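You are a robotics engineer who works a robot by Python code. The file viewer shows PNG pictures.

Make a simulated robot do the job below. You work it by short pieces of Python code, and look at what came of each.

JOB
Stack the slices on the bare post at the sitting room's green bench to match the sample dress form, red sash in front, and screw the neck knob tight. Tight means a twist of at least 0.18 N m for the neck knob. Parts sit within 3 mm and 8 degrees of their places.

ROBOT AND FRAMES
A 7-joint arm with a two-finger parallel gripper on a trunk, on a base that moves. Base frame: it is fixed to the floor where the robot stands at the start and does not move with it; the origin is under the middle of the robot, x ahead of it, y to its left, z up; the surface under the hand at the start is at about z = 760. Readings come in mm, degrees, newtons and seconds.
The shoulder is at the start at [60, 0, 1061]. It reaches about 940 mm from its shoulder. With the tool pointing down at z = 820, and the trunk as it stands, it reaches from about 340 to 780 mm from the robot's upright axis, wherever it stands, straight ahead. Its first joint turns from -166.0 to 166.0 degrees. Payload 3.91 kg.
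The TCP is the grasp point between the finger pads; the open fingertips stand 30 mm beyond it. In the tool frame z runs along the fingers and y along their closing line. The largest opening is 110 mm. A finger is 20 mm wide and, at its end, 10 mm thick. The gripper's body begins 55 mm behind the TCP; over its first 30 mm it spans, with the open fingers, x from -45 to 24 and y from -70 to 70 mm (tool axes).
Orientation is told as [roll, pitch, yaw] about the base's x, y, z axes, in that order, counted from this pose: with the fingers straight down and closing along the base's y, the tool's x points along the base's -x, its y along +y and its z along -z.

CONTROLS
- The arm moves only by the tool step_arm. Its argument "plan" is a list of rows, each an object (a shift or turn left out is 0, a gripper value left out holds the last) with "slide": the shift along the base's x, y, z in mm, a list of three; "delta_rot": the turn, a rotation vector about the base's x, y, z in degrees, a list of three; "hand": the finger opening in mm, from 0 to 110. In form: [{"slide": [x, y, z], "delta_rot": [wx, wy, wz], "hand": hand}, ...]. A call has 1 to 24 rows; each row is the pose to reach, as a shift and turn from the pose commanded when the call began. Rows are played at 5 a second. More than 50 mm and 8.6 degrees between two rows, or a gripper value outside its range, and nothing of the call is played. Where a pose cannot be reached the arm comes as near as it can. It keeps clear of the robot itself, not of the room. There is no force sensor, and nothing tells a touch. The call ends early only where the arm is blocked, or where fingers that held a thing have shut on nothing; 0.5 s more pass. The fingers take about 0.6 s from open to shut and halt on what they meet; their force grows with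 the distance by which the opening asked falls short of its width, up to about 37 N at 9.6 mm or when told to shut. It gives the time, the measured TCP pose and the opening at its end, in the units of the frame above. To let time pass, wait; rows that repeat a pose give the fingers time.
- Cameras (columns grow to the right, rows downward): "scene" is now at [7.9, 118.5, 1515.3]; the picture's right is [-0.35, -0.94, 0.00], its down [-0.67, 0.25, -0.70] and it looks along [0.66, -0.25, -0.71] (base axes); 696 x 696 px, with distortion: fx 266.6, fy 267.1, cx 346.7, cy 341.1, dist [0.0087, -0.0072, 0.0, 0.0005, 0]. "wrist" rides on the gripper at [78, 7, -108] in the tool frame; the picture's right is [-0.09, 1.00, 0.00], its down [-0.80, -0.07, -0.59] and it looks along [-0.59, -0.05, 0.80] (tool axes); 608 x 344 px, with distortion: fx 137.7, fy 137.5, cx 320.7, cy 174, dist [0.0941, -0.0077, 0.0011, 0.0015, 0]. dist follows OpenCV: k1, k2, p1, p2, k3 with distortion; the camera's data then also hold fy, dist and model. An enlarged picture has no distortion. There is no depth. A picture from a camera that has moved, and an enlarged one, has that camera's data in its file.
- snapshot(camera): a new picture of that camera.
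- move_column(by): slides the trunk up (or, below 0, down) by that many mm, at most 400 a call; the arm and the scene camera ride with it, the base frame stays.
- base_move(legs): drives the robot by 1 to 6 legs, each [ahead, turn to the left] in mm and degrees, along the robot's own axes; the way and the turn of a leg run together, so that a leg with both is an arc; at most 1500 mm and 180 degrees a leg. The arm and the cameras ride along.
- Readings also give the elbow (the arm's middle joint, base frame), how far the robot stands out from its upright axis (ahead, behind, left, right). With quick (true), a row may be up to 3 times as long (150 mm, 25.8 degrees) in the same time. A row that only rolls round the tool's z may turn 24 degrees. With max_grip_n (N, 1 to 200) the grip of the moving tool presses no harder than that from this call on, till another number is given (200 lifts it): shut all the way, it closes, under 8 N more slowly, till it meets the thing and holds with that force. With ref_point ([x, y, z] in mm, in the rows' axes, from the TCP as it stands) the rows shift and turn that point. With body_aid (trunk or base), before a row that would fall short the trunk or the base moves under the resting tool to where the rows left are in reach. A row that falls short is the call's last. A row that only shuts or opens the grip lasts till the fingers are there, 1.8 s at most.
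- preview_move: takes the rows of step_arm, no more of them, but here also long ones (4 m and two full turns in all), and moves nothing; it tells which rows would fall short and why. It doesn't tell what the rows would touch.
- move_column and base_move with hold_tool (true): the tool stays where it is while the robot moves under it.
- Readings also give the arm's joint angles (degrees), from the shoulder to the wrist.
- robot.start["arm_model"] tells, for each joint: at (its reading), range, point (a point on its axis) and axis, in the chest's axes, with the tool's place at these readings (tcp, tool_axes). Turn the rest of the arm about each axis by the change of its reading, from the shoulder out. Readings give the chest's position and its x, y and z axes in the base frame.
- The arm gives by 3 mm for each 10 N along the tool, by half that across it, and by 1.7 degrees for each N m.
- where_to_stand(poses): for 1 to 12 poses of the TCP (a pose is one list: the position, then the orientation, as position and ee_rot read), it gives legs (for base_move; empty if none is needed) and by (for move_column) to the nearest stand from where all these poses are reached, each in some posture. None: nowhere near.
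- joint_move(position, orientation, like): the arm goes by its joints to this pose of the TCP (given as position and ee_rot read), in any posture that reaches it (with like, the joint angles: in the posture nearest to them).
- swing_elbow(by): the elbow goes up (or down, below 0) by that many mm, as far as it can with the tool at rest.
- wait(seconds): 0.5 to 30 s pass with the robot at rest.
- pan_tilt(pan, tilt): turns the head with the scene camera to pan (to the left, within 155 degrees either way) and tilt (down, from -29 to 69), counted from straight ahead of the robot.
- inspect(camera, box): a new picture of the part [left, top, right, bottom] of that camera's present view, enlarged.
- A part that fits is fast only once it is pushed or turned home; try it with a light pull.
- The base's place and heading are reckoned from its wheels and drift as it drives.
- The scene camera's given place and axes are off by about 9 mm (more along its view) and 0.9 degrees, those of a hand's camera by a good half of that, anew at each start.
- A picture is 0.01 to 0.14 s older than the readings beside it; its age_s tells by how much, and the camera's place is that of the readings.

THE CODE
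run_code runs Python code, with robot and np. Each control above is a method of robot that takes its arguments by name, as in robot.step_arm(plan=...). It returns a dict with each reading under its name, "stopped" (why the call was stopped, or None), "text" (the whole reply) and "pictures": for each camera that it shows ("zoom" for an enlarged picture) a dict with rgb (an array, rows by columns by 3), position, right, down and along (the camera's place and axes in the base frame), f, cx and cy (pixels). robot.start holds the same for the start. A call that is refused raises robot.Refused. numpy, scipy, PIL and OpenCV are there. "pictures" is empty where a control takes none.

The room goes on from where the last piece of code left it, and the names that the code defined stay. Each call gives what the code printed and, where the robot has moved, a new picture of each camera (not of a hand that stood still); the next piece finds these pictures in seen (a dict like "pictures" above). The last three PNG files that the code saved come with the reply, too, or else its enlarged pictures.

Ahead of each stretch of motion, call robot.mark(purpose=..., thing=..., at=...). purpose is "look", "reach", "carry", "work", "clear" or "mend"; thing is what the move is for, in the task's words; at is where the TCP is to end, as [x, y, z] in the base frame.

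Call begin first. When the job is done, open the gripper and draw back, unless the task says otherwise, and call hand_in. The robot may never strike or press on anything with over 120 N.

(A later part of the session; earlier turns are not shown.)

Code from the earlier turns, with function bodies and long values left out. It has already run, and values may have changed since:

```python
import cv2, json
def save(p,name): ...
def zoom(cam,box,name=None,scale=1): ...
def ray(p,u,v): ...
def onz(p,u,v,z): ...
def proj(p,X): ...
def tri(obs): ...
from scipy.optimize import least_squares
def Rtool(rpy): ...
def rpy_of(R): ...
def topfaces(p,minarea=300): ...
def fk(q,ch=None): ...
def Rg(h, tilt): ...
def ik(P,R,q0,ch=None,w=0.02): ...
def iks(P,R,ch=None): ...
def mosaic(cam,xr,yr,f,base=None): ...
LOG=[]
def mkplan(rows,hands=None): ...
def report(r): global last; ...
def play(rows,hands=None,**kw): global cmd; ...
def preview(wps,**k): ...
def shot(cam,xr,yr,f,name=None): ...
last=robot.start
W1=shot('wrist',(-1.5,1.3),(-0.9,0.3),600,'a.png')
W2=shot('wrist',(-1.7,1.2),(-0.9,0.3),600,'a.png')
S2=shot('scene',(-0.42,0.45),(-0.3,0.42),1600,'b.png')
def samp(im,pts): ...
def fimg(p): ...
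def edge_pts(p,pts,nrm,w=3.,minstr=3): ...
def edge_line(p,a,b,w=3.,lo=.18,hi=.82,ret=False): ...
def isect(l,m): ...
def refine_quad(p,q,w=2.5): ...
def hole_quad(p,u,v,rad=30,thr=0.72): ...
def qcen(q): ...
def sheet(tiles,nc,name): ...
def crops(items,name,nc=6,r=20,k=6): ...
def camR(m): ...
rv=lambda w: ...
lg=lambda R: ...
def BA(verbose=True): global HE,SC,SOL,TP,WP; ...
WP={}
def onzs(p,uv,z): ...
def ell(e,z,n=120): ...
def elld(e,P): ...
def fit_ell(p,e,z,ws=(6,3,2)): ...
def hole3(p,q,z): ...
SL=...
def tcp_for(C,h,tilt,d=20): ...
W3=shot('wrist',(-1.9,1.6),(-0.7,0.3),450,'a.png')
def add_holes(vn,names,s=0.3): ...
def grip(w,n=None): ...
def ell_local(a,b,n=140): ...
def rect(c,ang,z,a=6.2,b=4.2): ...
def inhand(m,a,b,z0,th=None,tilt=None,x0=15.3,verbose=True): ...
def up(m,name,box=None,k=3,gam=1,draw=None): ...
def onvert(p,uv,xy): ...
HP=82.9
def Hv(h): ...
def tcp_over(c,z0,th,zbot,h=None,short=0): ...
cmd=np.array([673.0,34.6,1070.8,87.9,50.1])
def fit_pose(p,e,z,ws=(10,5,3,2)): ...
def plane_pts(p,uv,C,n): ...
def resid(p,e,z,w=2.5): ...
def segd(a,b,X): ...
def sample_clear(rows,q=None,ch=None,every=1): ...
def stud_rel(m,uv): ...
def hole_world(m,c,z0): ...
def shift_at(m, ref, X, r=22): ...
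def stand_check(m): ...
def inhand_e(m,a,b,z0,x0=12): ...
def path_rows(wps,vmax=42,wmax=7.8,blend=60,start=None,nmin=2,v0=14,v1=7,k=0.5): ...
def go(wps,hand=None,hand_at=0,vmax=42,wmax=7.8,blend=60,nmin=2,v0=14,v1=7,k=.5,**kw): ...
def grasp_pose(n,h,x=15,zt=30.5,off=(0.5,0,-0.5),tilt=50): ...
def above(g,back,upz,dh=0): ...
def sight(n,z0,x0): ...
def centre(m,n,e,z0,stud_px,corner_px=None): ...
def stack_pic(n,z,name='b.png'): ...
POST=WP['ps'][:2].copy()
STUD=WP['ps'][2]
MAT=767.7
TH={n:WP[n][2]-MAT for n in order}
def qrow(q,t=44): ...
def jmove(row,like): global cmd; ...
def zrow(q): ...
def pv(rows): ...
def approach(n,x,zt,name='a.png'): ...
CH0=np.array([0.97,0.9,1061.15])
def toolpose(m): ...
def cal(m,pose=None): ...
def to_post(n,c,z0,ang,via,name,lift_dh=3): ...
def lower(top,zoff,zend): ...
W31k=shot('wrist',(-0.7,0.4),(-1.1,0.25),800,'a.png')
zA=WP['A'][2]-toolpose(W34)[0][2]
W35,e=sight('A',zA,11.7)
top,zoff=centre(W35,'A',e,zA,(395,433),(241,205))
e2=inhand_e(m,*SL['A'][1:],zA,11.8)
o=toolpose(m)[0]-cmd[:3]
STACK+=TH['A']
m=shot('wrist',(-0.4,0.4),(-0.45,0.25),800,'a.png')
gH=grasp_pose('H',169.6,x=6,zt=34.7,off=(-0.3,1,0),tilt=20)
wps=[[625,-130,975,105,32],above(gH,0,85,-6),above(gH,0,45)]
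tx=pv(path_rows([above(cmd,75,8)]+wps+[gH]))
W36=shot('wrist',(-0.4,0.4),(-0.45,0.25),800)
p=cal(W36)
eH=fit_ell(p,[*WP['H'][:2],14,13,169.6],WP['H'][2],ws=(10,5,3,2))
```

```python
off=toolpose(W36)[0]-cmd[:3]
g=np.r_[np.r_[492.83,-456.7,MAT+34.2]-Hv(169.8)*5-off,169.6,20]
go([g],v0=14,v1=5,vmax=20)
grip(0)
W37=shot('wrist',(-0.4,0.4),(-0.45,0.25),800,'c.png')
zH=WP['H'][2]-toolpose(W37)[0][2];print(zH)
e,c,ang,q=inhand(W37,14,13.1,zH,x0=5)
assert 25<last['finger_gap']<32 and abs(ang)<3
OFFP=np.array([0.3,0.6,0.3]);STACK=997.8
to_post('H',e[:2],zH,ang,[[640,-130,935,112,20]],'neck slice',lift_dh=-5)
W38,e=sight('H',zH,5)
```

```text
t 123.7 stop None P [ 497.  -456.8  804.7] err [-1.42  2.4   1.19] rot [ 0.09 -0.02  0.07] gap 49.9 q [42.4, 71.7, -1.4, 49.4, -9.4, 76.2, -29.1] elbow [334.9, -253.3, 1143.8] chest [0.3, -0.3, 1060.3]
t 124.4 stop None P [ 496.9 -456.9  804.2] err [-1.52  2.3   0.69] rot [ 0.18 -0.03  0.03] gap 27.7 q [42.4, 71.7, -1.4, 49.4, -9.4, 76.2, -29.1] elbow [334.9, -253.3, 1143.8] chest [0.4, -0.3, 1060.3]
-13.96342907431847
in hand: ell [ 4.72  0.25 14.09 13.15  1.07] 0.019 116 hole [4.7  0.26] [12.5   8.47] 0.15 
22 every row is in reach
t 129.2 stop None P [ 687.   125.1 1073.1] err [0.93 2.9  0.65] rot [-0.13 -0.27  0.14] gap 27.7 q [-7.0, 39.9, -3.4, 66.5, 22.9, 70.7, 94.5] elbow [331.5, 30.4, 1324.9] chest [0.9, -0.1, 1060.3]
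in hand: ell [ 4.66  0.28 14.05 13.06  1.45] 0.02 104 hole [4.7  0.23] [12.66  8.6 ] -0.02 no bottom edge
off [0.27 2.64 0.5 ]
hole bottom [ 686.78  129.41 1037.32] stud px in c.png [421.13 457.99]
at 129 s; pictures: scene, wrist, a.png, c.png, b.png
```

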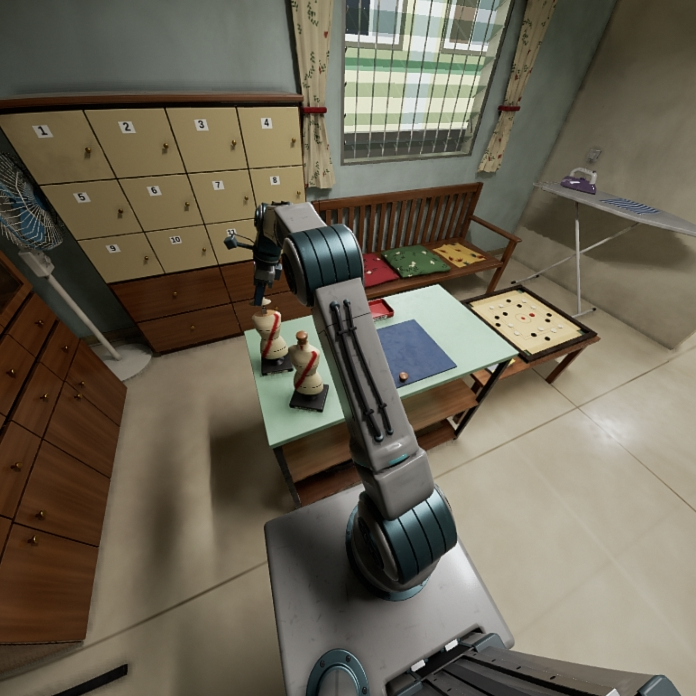

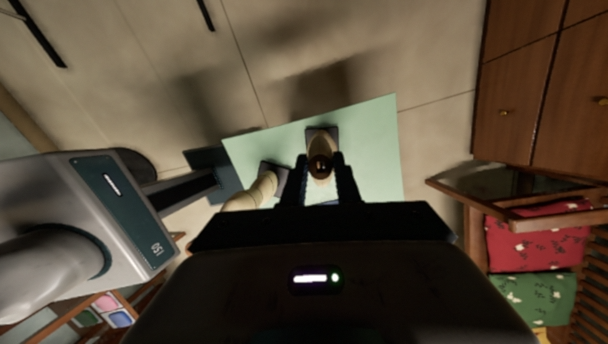

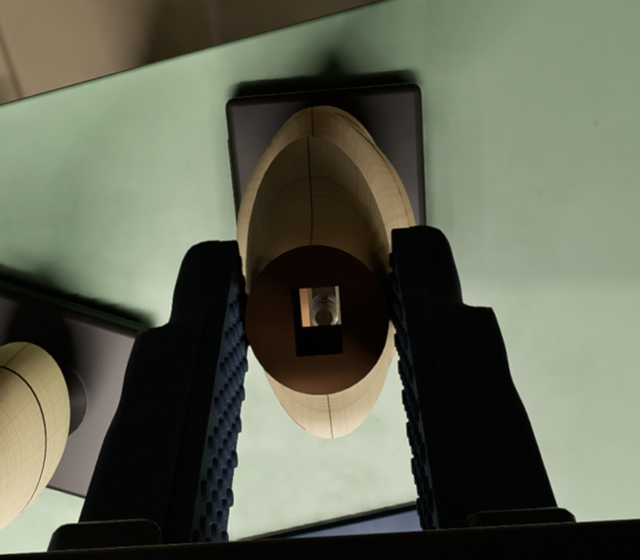

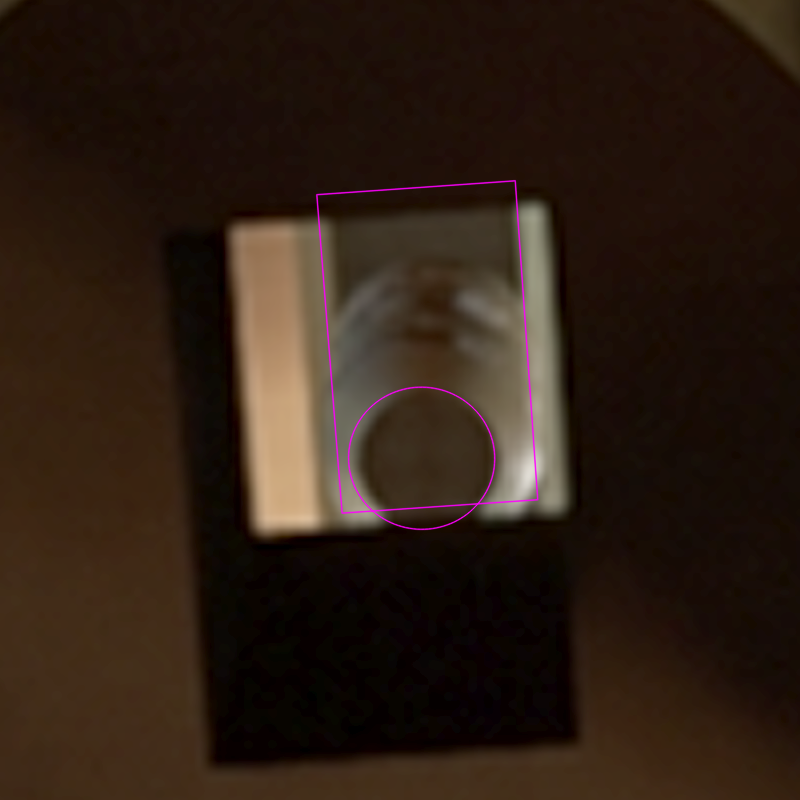

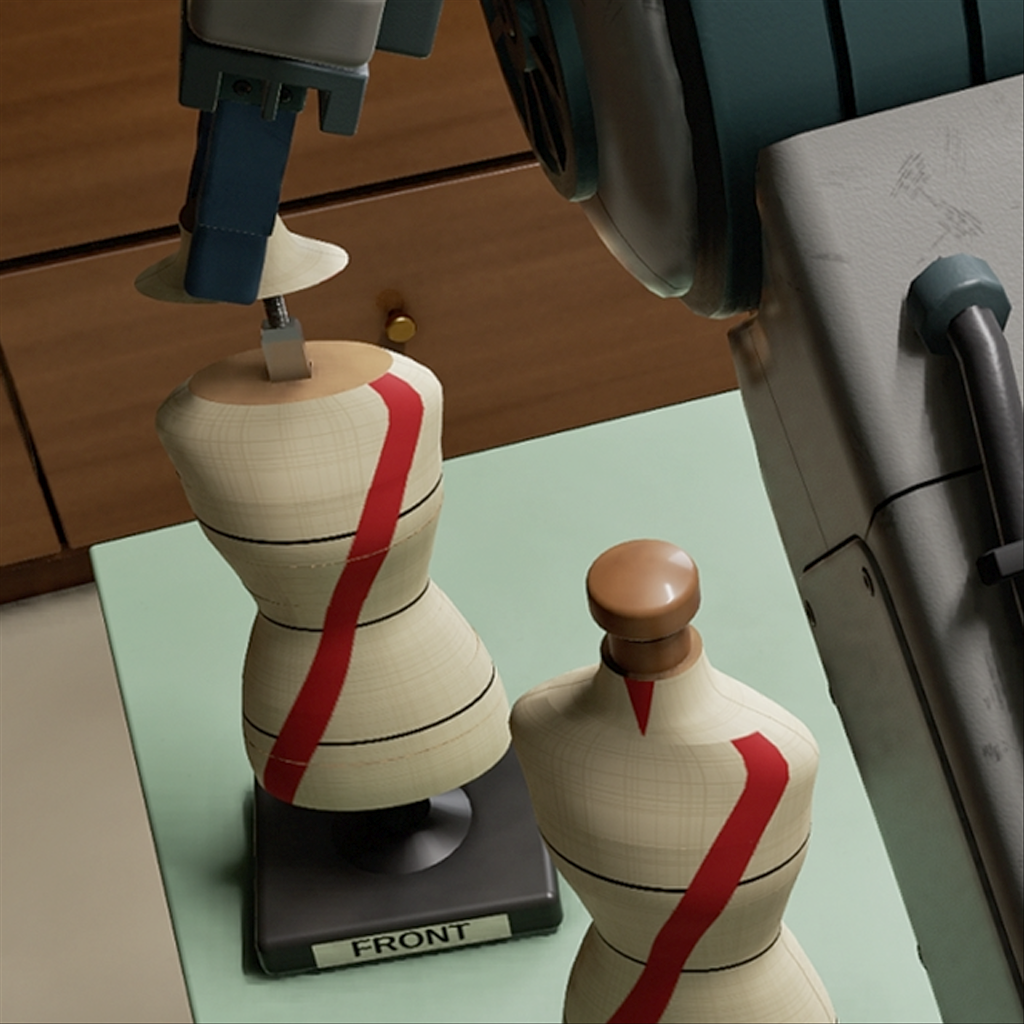

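```python
p=cal(W38,(np.zeros(3),Rg(0,20)));cb=onzs(p,[np.array([270,260])+np.array([251,537])/8],zH-TH['H'])[0][:2]-[-6.2,4.2];print(cb)
e_=e.copy();e_[:2]=(e[:2]+2*cb)/3
top,zoff=centre(W38,'H',e_,zH,(427,460))
lower(top,zoff,STACK+zoff+0.2)
m=shot('wrist',(-0.4,0.4),(-0.45,0.25),800,'a.png');e2=inhand_e(m,14,13.1,zH,4.7);o=toolpose(m)[0]-cmd[:3];print(o)
assert abs(e2[0]-e[0])<.6 and abs(e2[2]-e[2])<.3 and o[2]<3
robot.mark(purpose='clear',thing='neck slice',at=above(cmd,60,35)[:3].round(0).tolist())
grip(52)
STACK+=TH['H']
go([above(cmd,60,35)],v1=18)
S39=stack_pic('H',STACK);print(STACK)
up(W3,'c.png',(410,100,590,230),k=6,gam=.8);
```

```text
[4.49 0.32]
ds [ 0.15 -0.09] move [-0.44 -6.27  0.  ]
10 rows
t 131.5 stop None P [ 684.7  117.9 1033.4] err [-0.93  1.97  0.27] rot [ 0.15 -0.4   0.01] gap 27.7 q [-6.1, 41.1, -2.9, 70.9, 24.0, 65.6, 91.4] elbow [336.1, 26.2, 1323.1] chest [0.9, 0.1, 1060.3]
in hand: ell [ 4.67  0.28 14.05 13.06  1.61] 0.023 106
[-0.59  2.31  0.91]
t 132.1 stop None P [ 685.3  115.1 1034.1] err [-0.33 -0.83  0.97] rot [-0.03 -0.28 -0.06] gap 51.7 q [-6.0, 41.1, -3.0, 70.9, 23.8, 65.7, 91.4] elbow [337.4, 25.2, 1322.7] chest [0.7, -0.2, 1060.3]
t 133.2 stop None P [ 677.5   56.4 1068.1] err [-0.66  0.01 -0.03] rot [ 0.05 -0.39  0.21] gap 51.7 q [-0.9, 38.0, -3.8, 70.7, 23.7, 70.8, 87.2] elbow [323.0, 0.2, 1335.5] chest [0.9, -0.1, 1060.3]
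[('stud', (array([ 0.58, -2.09], dtype=float32), 0.613)), ('label', (array([-0.19, -0.12], dtype=float32), 0.982)), ('corner', (array([-0.02, -0.16], dtype=float32), 0.999)), ('sample', (array([-0.07,  0.28], dtype=float32), 0.998))]
top face (array([686.45, 123.09,  13.94,  13.09,  82.43]), np.float64(0.055484114330066094), 102)
1019.4586528668508
at 133 s; pictures: scene, wrist, a.png, b.png, c.png
```

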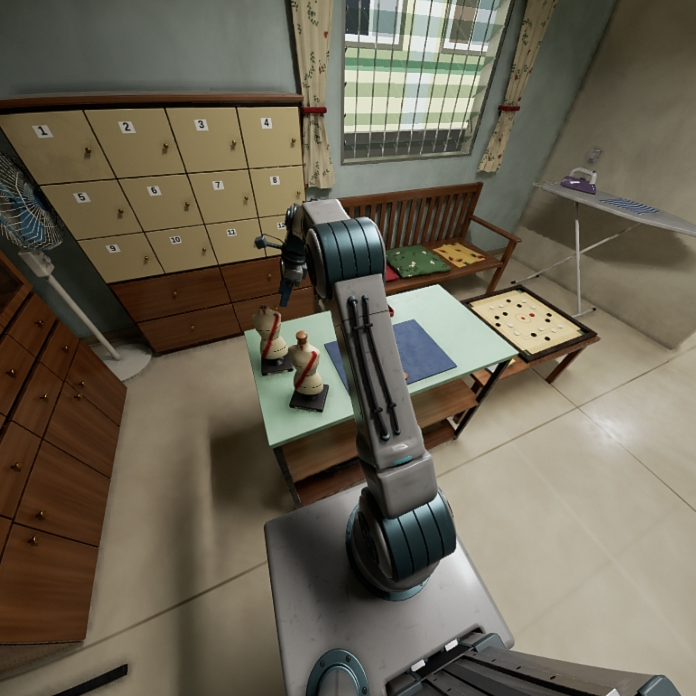

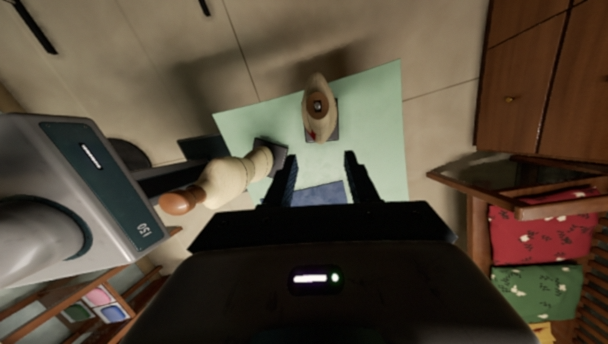

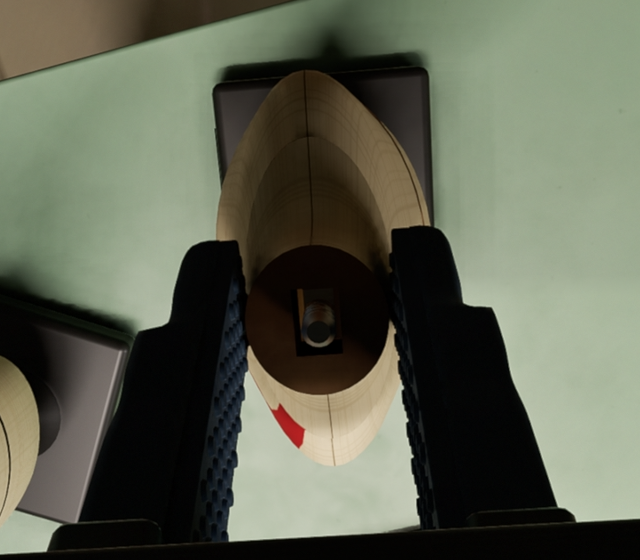

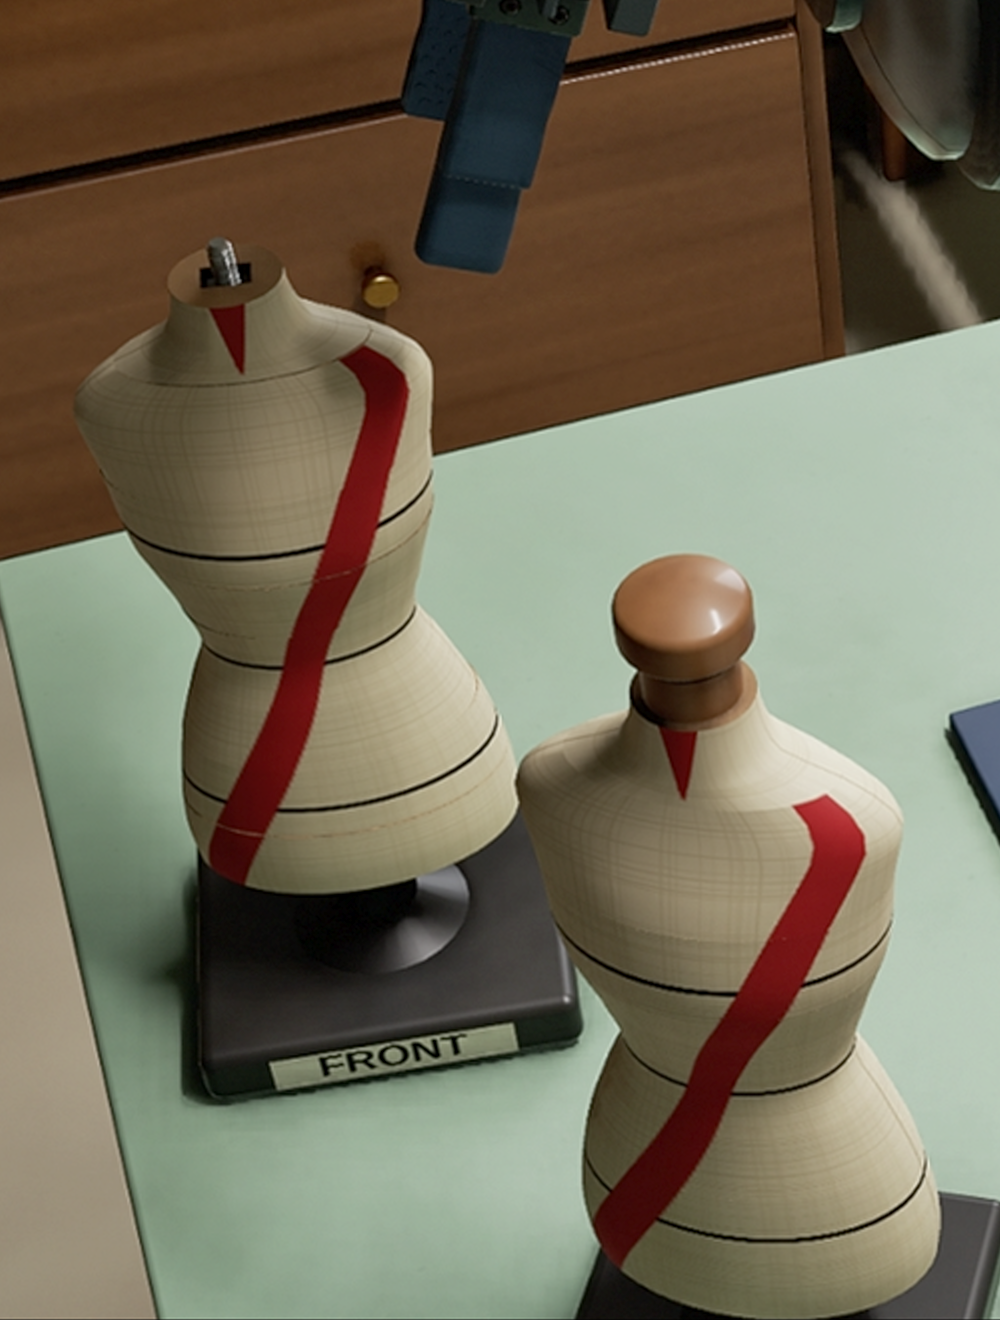

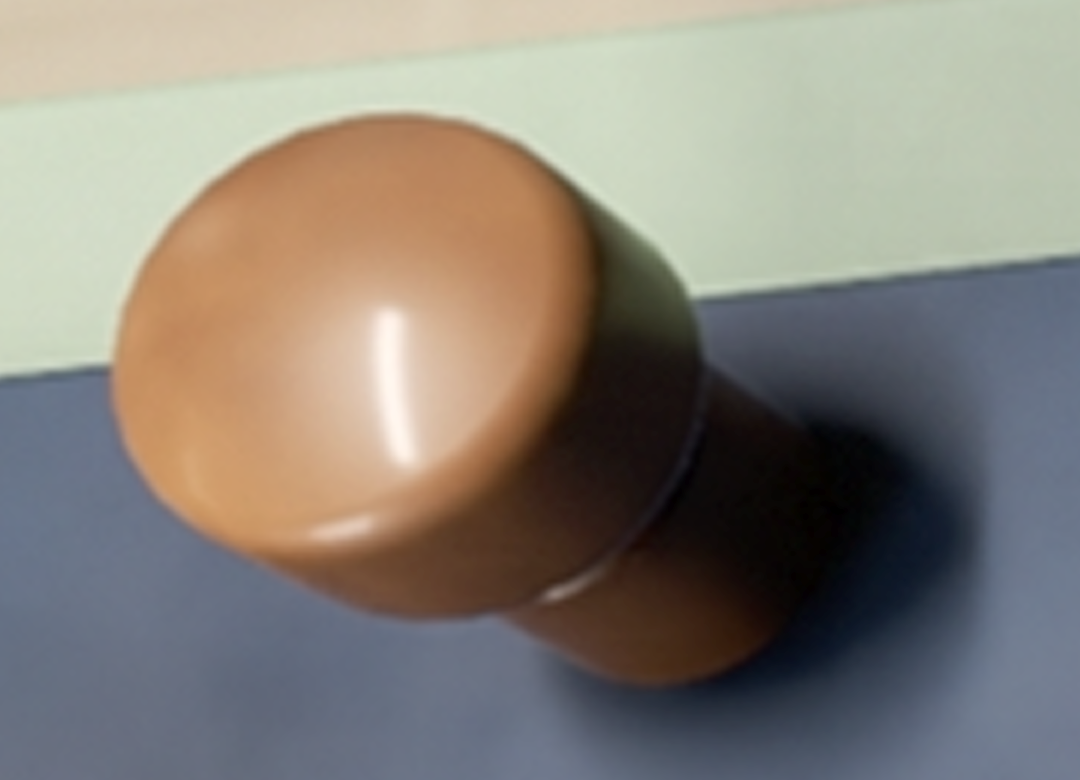

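```python
def knob_hulls(p,C,k,R=np.eye(3)):
    rs,rh,z1,z2,z3=k;t=np.linspace(0,2*np.pi,90,endpoint=False);ring=lambda r,z:C+np.c_[r*np.cos(t),r*np.sin(t),np.full(90,z)]@R.T
    head=np.vstack([ring(rh-2.5,z1-2),ring(rh,z1),ring(rh,z2),ring(rh-1.6,z2+(z3-z2)*.55),ring(rh*.5,z2+(z3-z2)*.9),ring(.5,z3)])
    stem=np.vstack([ring(rs,0),ring(rs,z1)]);out=[]
    for X in (head,stem):
        uv=proj(p,X);out.append(uv[cv2.convexHull(uv.astype(np.float32),returnPoints=False)[:,0]])
    return out
def sdist(Hh,pts):
    e=np.roll(Hh,-1,0)-Hh;L=np.linalg.norm(e,axis=1);ok=L>1e-3;n=np.c_[e[:,1],-e[:,0]][ok]/L[ok,None];Hh=Hh[ok]
    if ((Hh-Hh.mean(0))*n).sum()<0: n=-n
    d=pts@n.T-(Hh*n).sum(1);return d.max(1),n[d.argmax(1)]
def knob_edges(p,C,k,w):
    hs=knob_hulls(p,C,k);out=[]
    for i,Hh in enumerate(hs):
        Hc=np.vstack([Hh,Hh[:1]]);s=np.r_[0,np.cumsum(np.linalg.norm(np.diff(Hc,axis=0),axis=1))];u=np.linspace(0,s[-1],80,endpoint=False)
        pts=np.c_[np.interp(u,s,Hc[:,0]),np.interp(u,s,Hc[:,1])];pts=pts[sdist(hs[1-i],pts)[0]>2]
        if len(pts)==0: out.append(pts);continue
        e,ok=edge_pts(p,pts,sdist(Hh,pts)[1],w,2);out.append(e[ok])
    return out
def fit_knob(views,C,k,free,ws=(10,6,3,2)):
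    x=np.r_[C,k].astype(float)
    for w in ws:
        E=[knob_edges(p,x[:3],x[3:],w) for p in views]
        def f(y):
            z=x.copy();z[free]=y
            return np.concatenate([sdist(Hh,e)[0] for p,ee in zip(views,E) for Hh,e in zip(knob_hulls(p,z[:3],z[3:]),ee) if len(e)])
        s=least_squares(f,x[free],loss='cauchy',f_scale=.2*w,diff_step=None,x_scale=1.);x[free]=s.x
    return x,np.median(np.abs(s.fun))
vs=[cal(m) for m in (W1,W2,W3,W31k,S2)]
print(tri([(vs[0],653,362),(vs[1],672,379),(vs[2],478,161),(vs[3],268,436),(vs[4],1013,690)]))
X,_=tri([(vs[0],653,362),(vs[1],672,379),(vs[2],478,161),(vs[3],268,436),(vs[4],1013,690)])
xk,md=fit_knob(vs,[X[0],X[1],MAT],[10,15,X[2]-MAT-5,X[2]-MAT+5,X[2]-MAT+9],[0,1,3,4,5,6,7]);print(xk,md)
tiles=[]
for p in vs:
    hs=knob_hulls(p,xk[:3],xk[3:]);c=np.vstack(hs);c0=(c.min(0)+c.max(0))/2;r=(c.max(0)-c.min(0)).max()*.6
    tiles.append(cv2.resize(up(p,None,(c0[0]-r,c0[1]-r,c0[0]+r,c0[1]+r),k=200/r,gam=.7,draw=hs),(400,400)))
s=cal(S2);es=fit_ell(s,[505,46,14,13.1,61],1019.5,ws=(8,5,3,2));print(es)
xs,md=fit_knob([s],[*es[0][:2],1019.5],xk[3:],[0,1],ws=(6,3,2));print(xs,md)
hs=knob_hulls(s,xs[:3],xs[3:]);tiles.append(up(s,None,(354,410,454,510),k=4,gam=.7,draw=hs+[proj(s,ell([*xs[:2],14,13.1,61],1019.5))]))
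sheet(tiles,3,'a.png')
```

```text
(array([ 461.96, -273.59,  790.04]), [0.75, 0.35, 0.46, 0.54, 0.09])
[ 462.05 -273.27  767.7    10.79   14.83   17.63   26.15   28.66] 0.2249176491631033
(array([505.87,  47.7 ,  14.01,  13.  ,  60.08]), np.float64(0.03433638674737714), 81)
[ 506.06   47.71 1019.5    10.79   14.83   17.63   26.15   28.66] 0.25421353273318914
at 133 s; pictures: a.png
```

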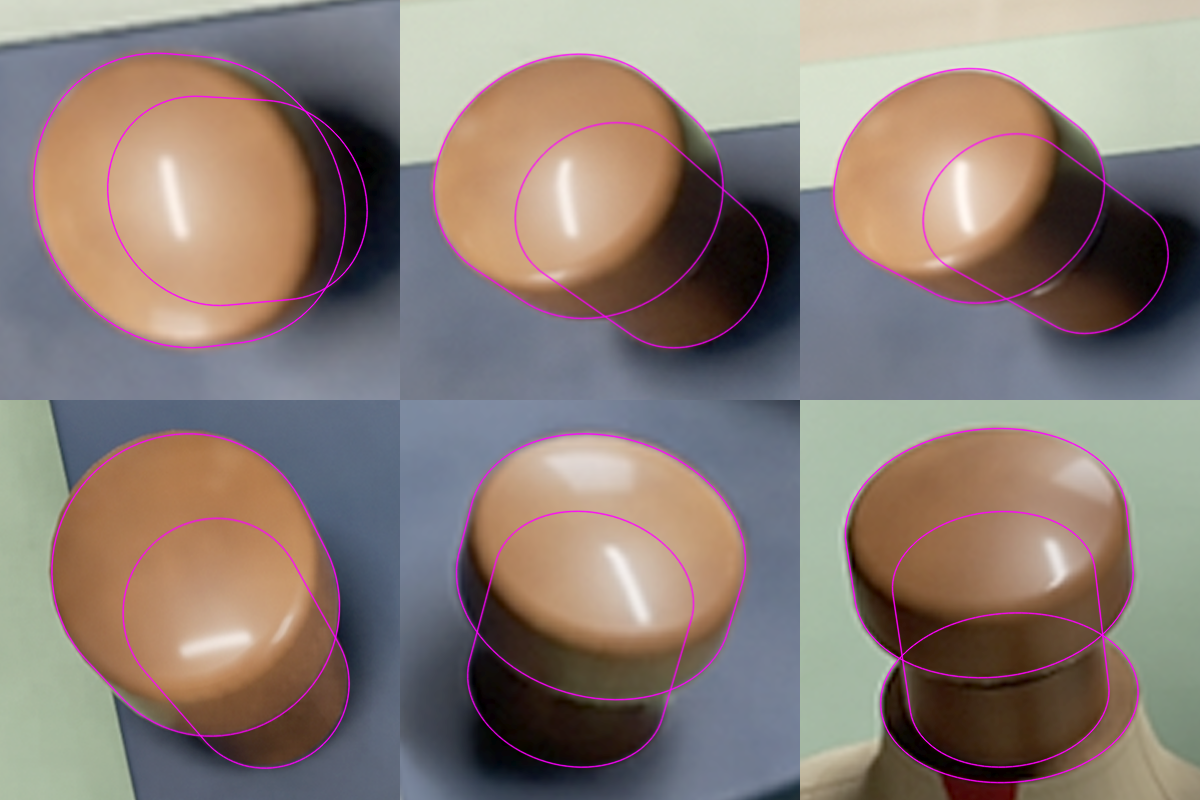

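```python
KN=xk[3:].copy();gK=np.array([462.05,-273.3-1,MAT+36,220,0])
wps=[[610,-110,1000,135,11],above(gK,0,90,-8),above(gK,0,45)]
rows=path_rows(wps,blend=[60,35],v1=14,wmax=8.2);tx=pv(list(rows)+[gK]);print(len(rows),tx);assert tx.startswith('every')
robot.mark(purpose='reach',thing='neck knob',at=gK[:3].round(0).tolist())
play(rows)
W40=shot('wrist',(-0.4,0.4),(-0.3,0.3),800,'a.png');p=cal(W40);off=toolpose(W40)[0]-cmd[:3];print(off)
x,md=fit_knob([p],[462.05,-273.3,MAT],KN,[0,1]);print(x,md)
assert np.abs(x[:2]-[462.05,-273.3]).max()<3
go([np.r_[np.r_[x[:2],MAT+36]-off,220,0]],v0=14,v1=5,vmax=20)
grip(0)
W41=shot('wrist',(-0.4,0.4),(-0.3,0.3),800);zK=MAT-toolpose(W41)[0][2];print(zK)
p=cal(W41,(np.zeros(3),Rg(0,0)));x,md=fit_knob([p],[0,0,zK],KN,[0,1]);print(x,md)
up(W41,'c.png',(200,120,440,360),k=4,gam=.7,draw=knob_hulls(p,x[:3],KN));
```

```text
19 every row is in reach
t 137.5 stop None P [ 459.9 -272.   848.4] err [-2.15  2.3  -0.3 ] rot [ 0.12 -0.29  0.3 ] gap 51.7 q [45.6, 39.9, 14.5, 109.6, -17.0, 32.6, -60.3] elbow [256.0, -186.7, 1329.3] chest [0.7, -0.5, 1059.9]
[-2.48  2.99 -0.34]
[ 461.72 -273.01  767.7    10.79   14.83   17.63   26.15   28.66] 0.30075096392147316
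t 138.7 stop None P [ 462.5 -272.6  804.1] err [-1.69  3.4   0.06] rot [ 0.12 -0.29  0.2 ] gap 51.7 q [43.9, 45.4, 12.4, 108.3, -18.5, 28.2, -58.9] elbow [278.8, -199.5, 1299.4] chest [0.8, -0.4, 1059.9]
t 139.7 stop None P [ 462.7 -273.   803.7] err [-1.49  3.   -0.34] rot [ 0.05 -0.22  0.2 ] gap 27.8 q [43.9, 45.5, 12.4, 108.2, -18.5, 28.2, -58.9] elbow [281.6, -201.8, 1303.2] chest [0.8, -0.4, 1059.9]
-36.643011513285046
[  0.87   0.02 -36.64  10.79  14.83  17.63  26.15  28.66] 0.43252080838495033
at 140 s; pictures: scene, wrist, a.png, c.png
```

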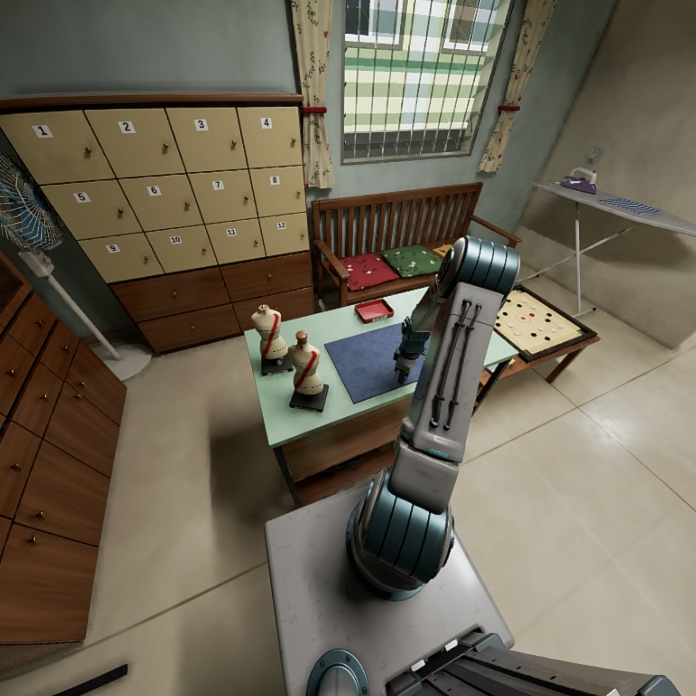

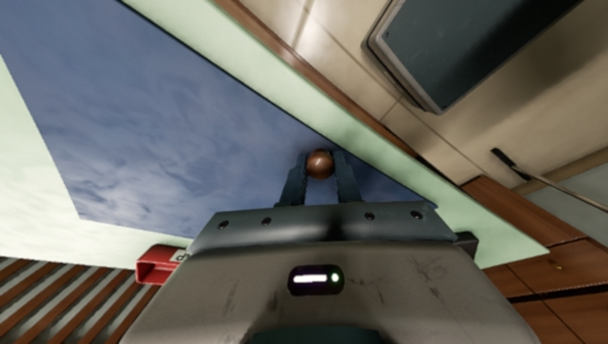

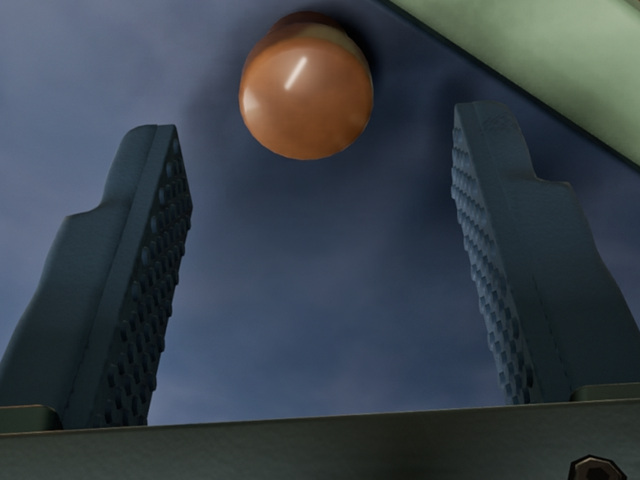

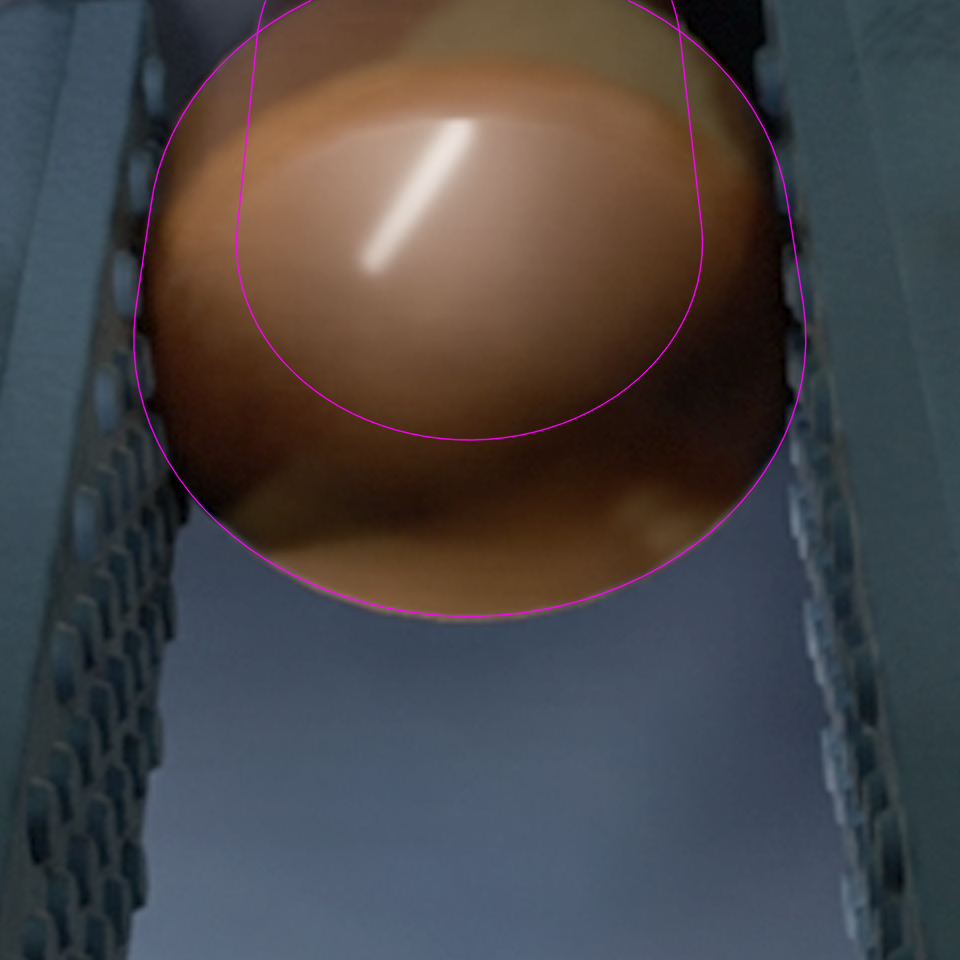

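```python
cK=np.array([0.75,0.0])
g=np.r_[np.r_[POST,STUD+22-zK]-Hv(350)*cK[0]-[0,1,0],350,0]
wps=[above(cmd,0,70,15),[630,-130,930,290,0],[680,50,1092,338,0],g]
rows=path_rows(wps,blend=[35,70,35],vmax=38,v0=10,wmax=8.2);tx=pv(list(rows)+[above(g,0,-35)]);print(len(rows),tx);assert tx.startswith('every')
robot.mark(purpose='carry',thing='neck knob',at=[686,123,1062])
play(rows);print(last['text'])
W42=shot('wrist',(-0.4,0.4),(-0.5,0.2),800);S42=shot('scene',(-0.42,-0.02),(-0.3,0.1),1600)
p=cal(W42,(np.zeros(3),Rg(0,0)));x,md=fit_knob([p],[.8,0,zK],KN,[0,1],ws=(4,3,2));print(x,md)
P,R=toolpose(W42);print(P-cmd[:3]);Ck=hole_world(W42,x[:2],zK);print('knob',Ck)
p=cal(W42);s=cal(S42)
up(W42,'a.png',(200,150,440,450),k=4,gam=.6,draw=knob_hulls(p,Ck,KN)+[proj(p,ell([*POST,14,13.1,HP],STACK)),proj(p,ell([*POST,2,2,0],STUD))])
up(S42,'b.png',(80,100,280,360),k=5,gam=.6,draw=knob_hulls(s,Ck,KN)+[proj(s,ell([*POST,14,13.1,HP],STACK)),proj(s,ell([*POST,2,2,0],STUD))])
print('neck wrist',fit_pose(p,[*POST,14.02,13.1,HP],STACK,ws=(6,4,3,2)),'neck scene',fit_pose(s,[*POST,14,13.1,HP],STACK,ws=(4,3,2)))
print('knob scene',fit_knob([s],Ck,KN,[1,2],ws=(4,3,2)))
```

```text
20 every row is in reach
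t 144.2 stop None P [ 684.8  125.5 1088.3] err [-0.61  3.26 -0.47] rot [-0.31 -0.05  0.1 ] gap 27.8 q [10.3, 50.3, 49.7, 56.5, -36.2, 86.5, -140.8] elbow [370.5, -25.4, 1284.9] chest [0.5, 0.6, 1060.5]
time_s: 144.2
position: [684.8, 125.5, 1088.3]
ee_rot: [0.3, 0.1, 170.1]
finger_gap: 27.8
joint angles: [10.3, 50.3, 49.7, 56.5, -36.2, 86.5, -140.8]
elbow: [370.5, -25.4, 1284.9]
joints allow a turn about the tool's z of: [340.0, -40.0]
trunk travel left (down, up): [-506.0, 104.0]
robot x, y, heading: [4.0, -0.3, -0.0]
stands out: [787.0, 250.0, 258.0, 258.0]
chest position: [0.5, 0.6, 1060.5]
chest axes: [[1.0, 0.0, -0.0001], [0.0, 1.0, -0.0002], [0.0001, 0.0002, 1.0]]
head pan, tilt: [-20.5, 45.3]
[  0.87  -0.02 -36.64  10.79  14.83  17.63  26.15  28.66] 0.3494004562707289
[ 0.08  3.06 -0.58]
knob [ 686.38  125.   1051.55]
neck wrist (array([686.61, 122.33,  14.02,  13.1 ,  83.79]), 95) neck scene (array([687.26, 122.87,  14.  ,  13.1 ,  82.81]), 107)
knob scene (array([ 686.38,  125.48, 1053.4 ,   10.79,   14.83,   17.63,   26.15,   28.66]), np.float64(0.22590090491559778))
at 144 s; pictures: scene, wrist, a.png, b.png
```

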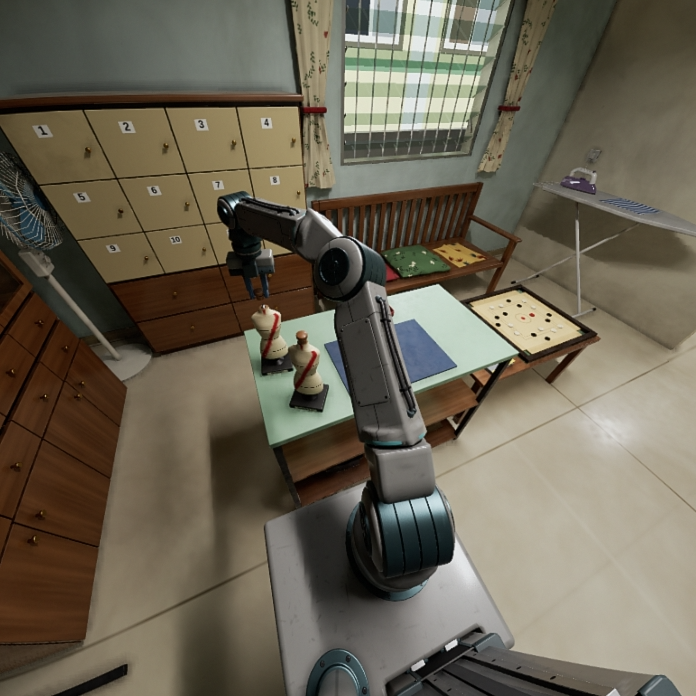

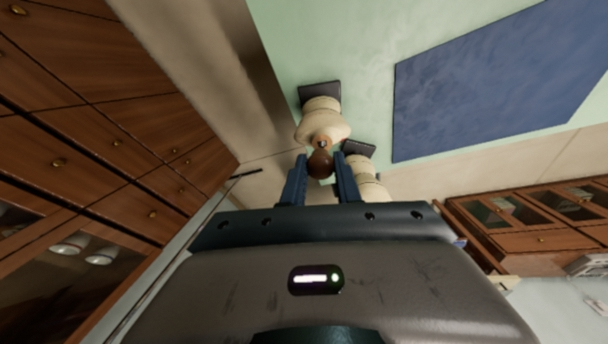

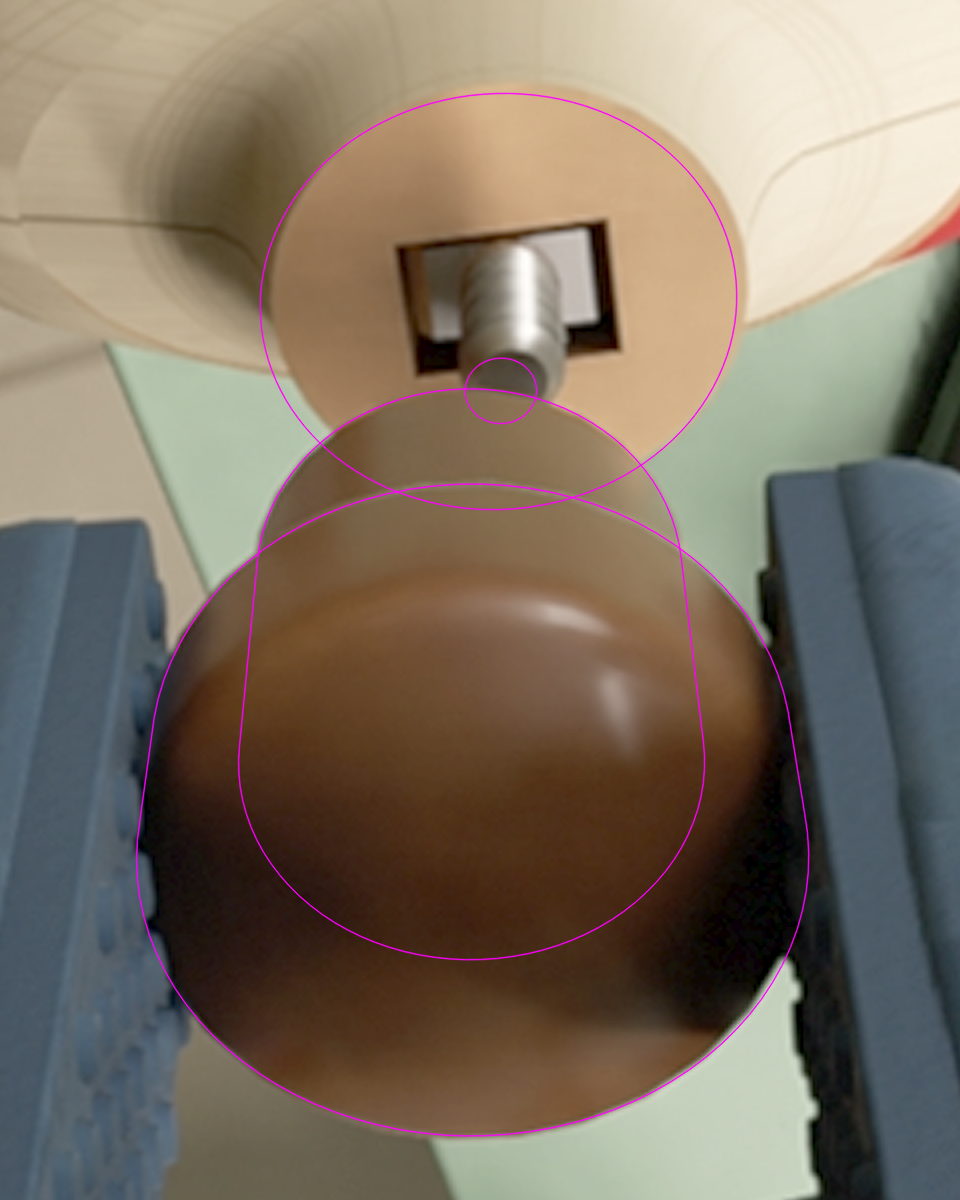

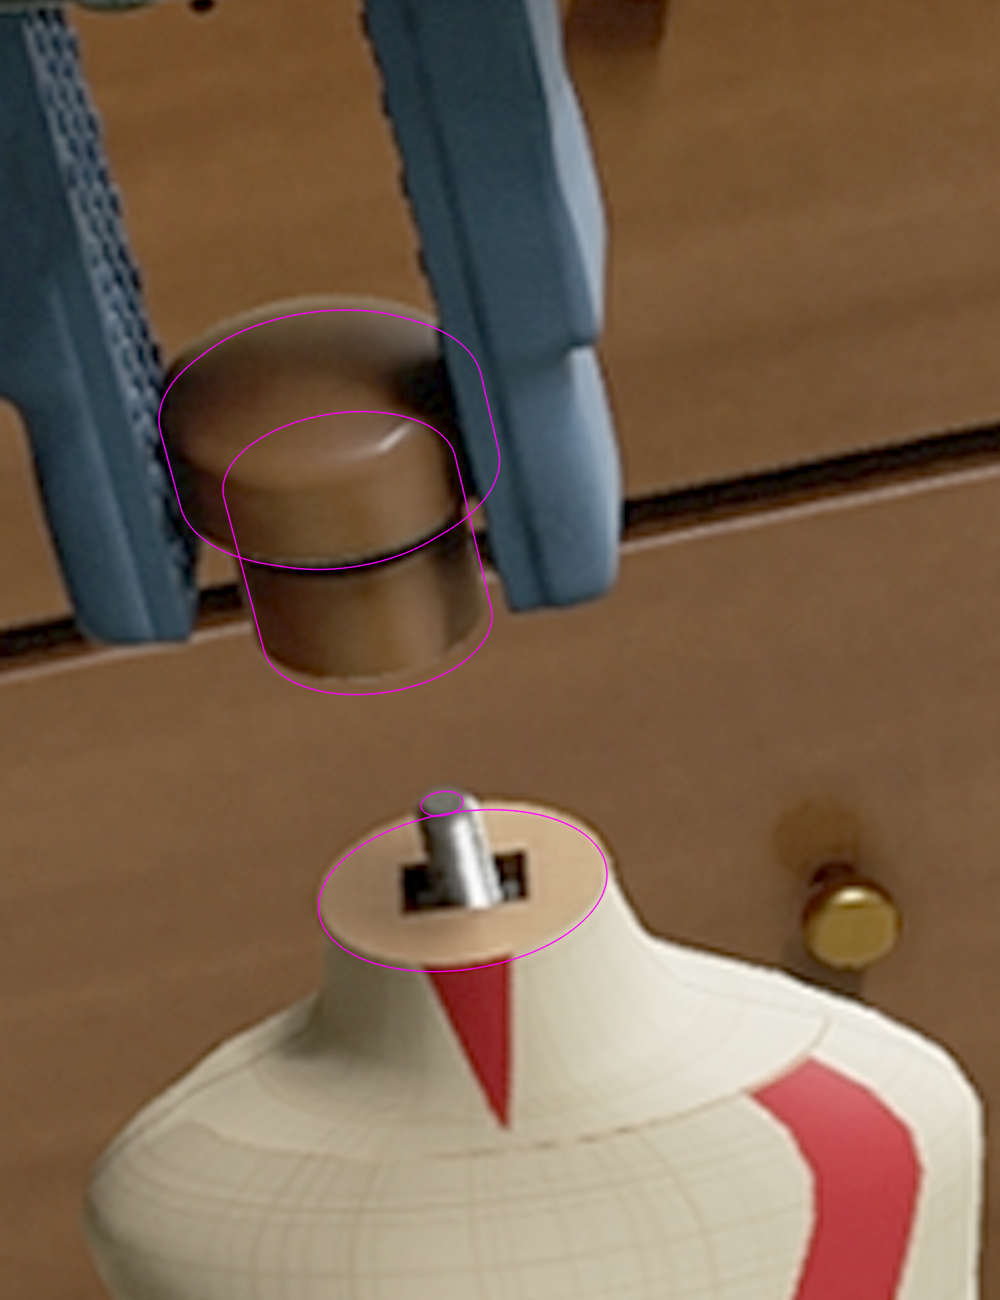

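```python
c0=cmd.copy();ZREF=(cmd[2],33.15)   # commanded z <-> knob bottom above the neck's top, unloaded
t=cmd+[-0.3,-2.6,0,0,0]
play(np.array([t+[0,0.8,-4,0,0],t+[0,0,-11,0,0],t+[0,0,-17,0,0],t+[0,0,-21,0,0],t+[0,0,-24,0,0],t+[0,0,-27,0,0]]))
def knob_state(name='b.png',guess=None):
    S=shot('scene',(-0.42,-0.02),(-0.3,0.1),1600);s=cal(S)
    sh=np.mean([shift_at(S,S42,X,20)[0] for X in ([905,221,759],)],0);s['cx']=S['cx']+sh[0];s['cy']=S['cy']+sh[1]
    free=ZREF[1]+cmd[2]-ZREF[0];g_=free if guess is None else guess
    x,md=fit_knob([s],[687.26,122.9,STACK+g_],KN,[1,2],ws=(6,4,3,2))
    q=last['joint angles'];P=fk(q,CH0)[0]
    print(f'knob gap {x[2]-STACK:.2f} (y {x[1]:.2f}, fit {md:.2f}); commanded gap {free:.2f}; fk gap {P[2]-FK0[2]+ZREF[1]:.2f}; shift',sh,'label',shift_at(S,S42,[660,150,850],20),'sash',shift_at(S,S42,[665,100,985],14))
    if name: up(S,name,(80,130,300,370),k=4,gam=.6,draw=knob_hulls(s,x[:3],KN))
    return S,x[2]-STACK
FK0=fk(LOG[-2][3],CH0)[0]
S43,gap=knob_state()
W43=shot('wrist',(-0.4,0.4),(-0.5,0.2),800);p=cal(W43,(np.zeros(3),Rg(0,0)));x,md=fit_knob([p],[.8,0,zK],KN,[0,1],ws=(4,3,2));print(x,md)
up(W43,'a.png',(170,150,470,450),k=3,gam=.6,draw=knob_hulls(p,x[:3],KN)+[proj(p,ell([*x[:2],14,13.1,HP-cmd[3]],zK-gap))]);
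```

```text
t 145.6 stop None P [ 685.3  119.6 1067. ] err [ 0.19 -0.04  5.23] rot [ 0.13 -0.43  0.  ] gap 27.8 q [11.8, 50.6, 49.4, 60.1, -36.4, 82.8, -140.2] elbow [368.2, -35.1, 1281.3] chest [0.0, -0.4, 1058.9]
knob gap 10.03 (y 120.42, fit 0.48); commanded gap 6.15; fk gap 11.19; shift [0.04 0.23] label (array([-0.17, -0.  ], dtype=float32), 1.0) sash (array([-0.25,  0.45], dtype=float32), 0.98)
[  0.89   0.02 -36.64  10.79  14.83  17.63  26.15  28.66] 0.3782298447053165
at 146 s; pictures: scene, wrist, b.png, a.png
```

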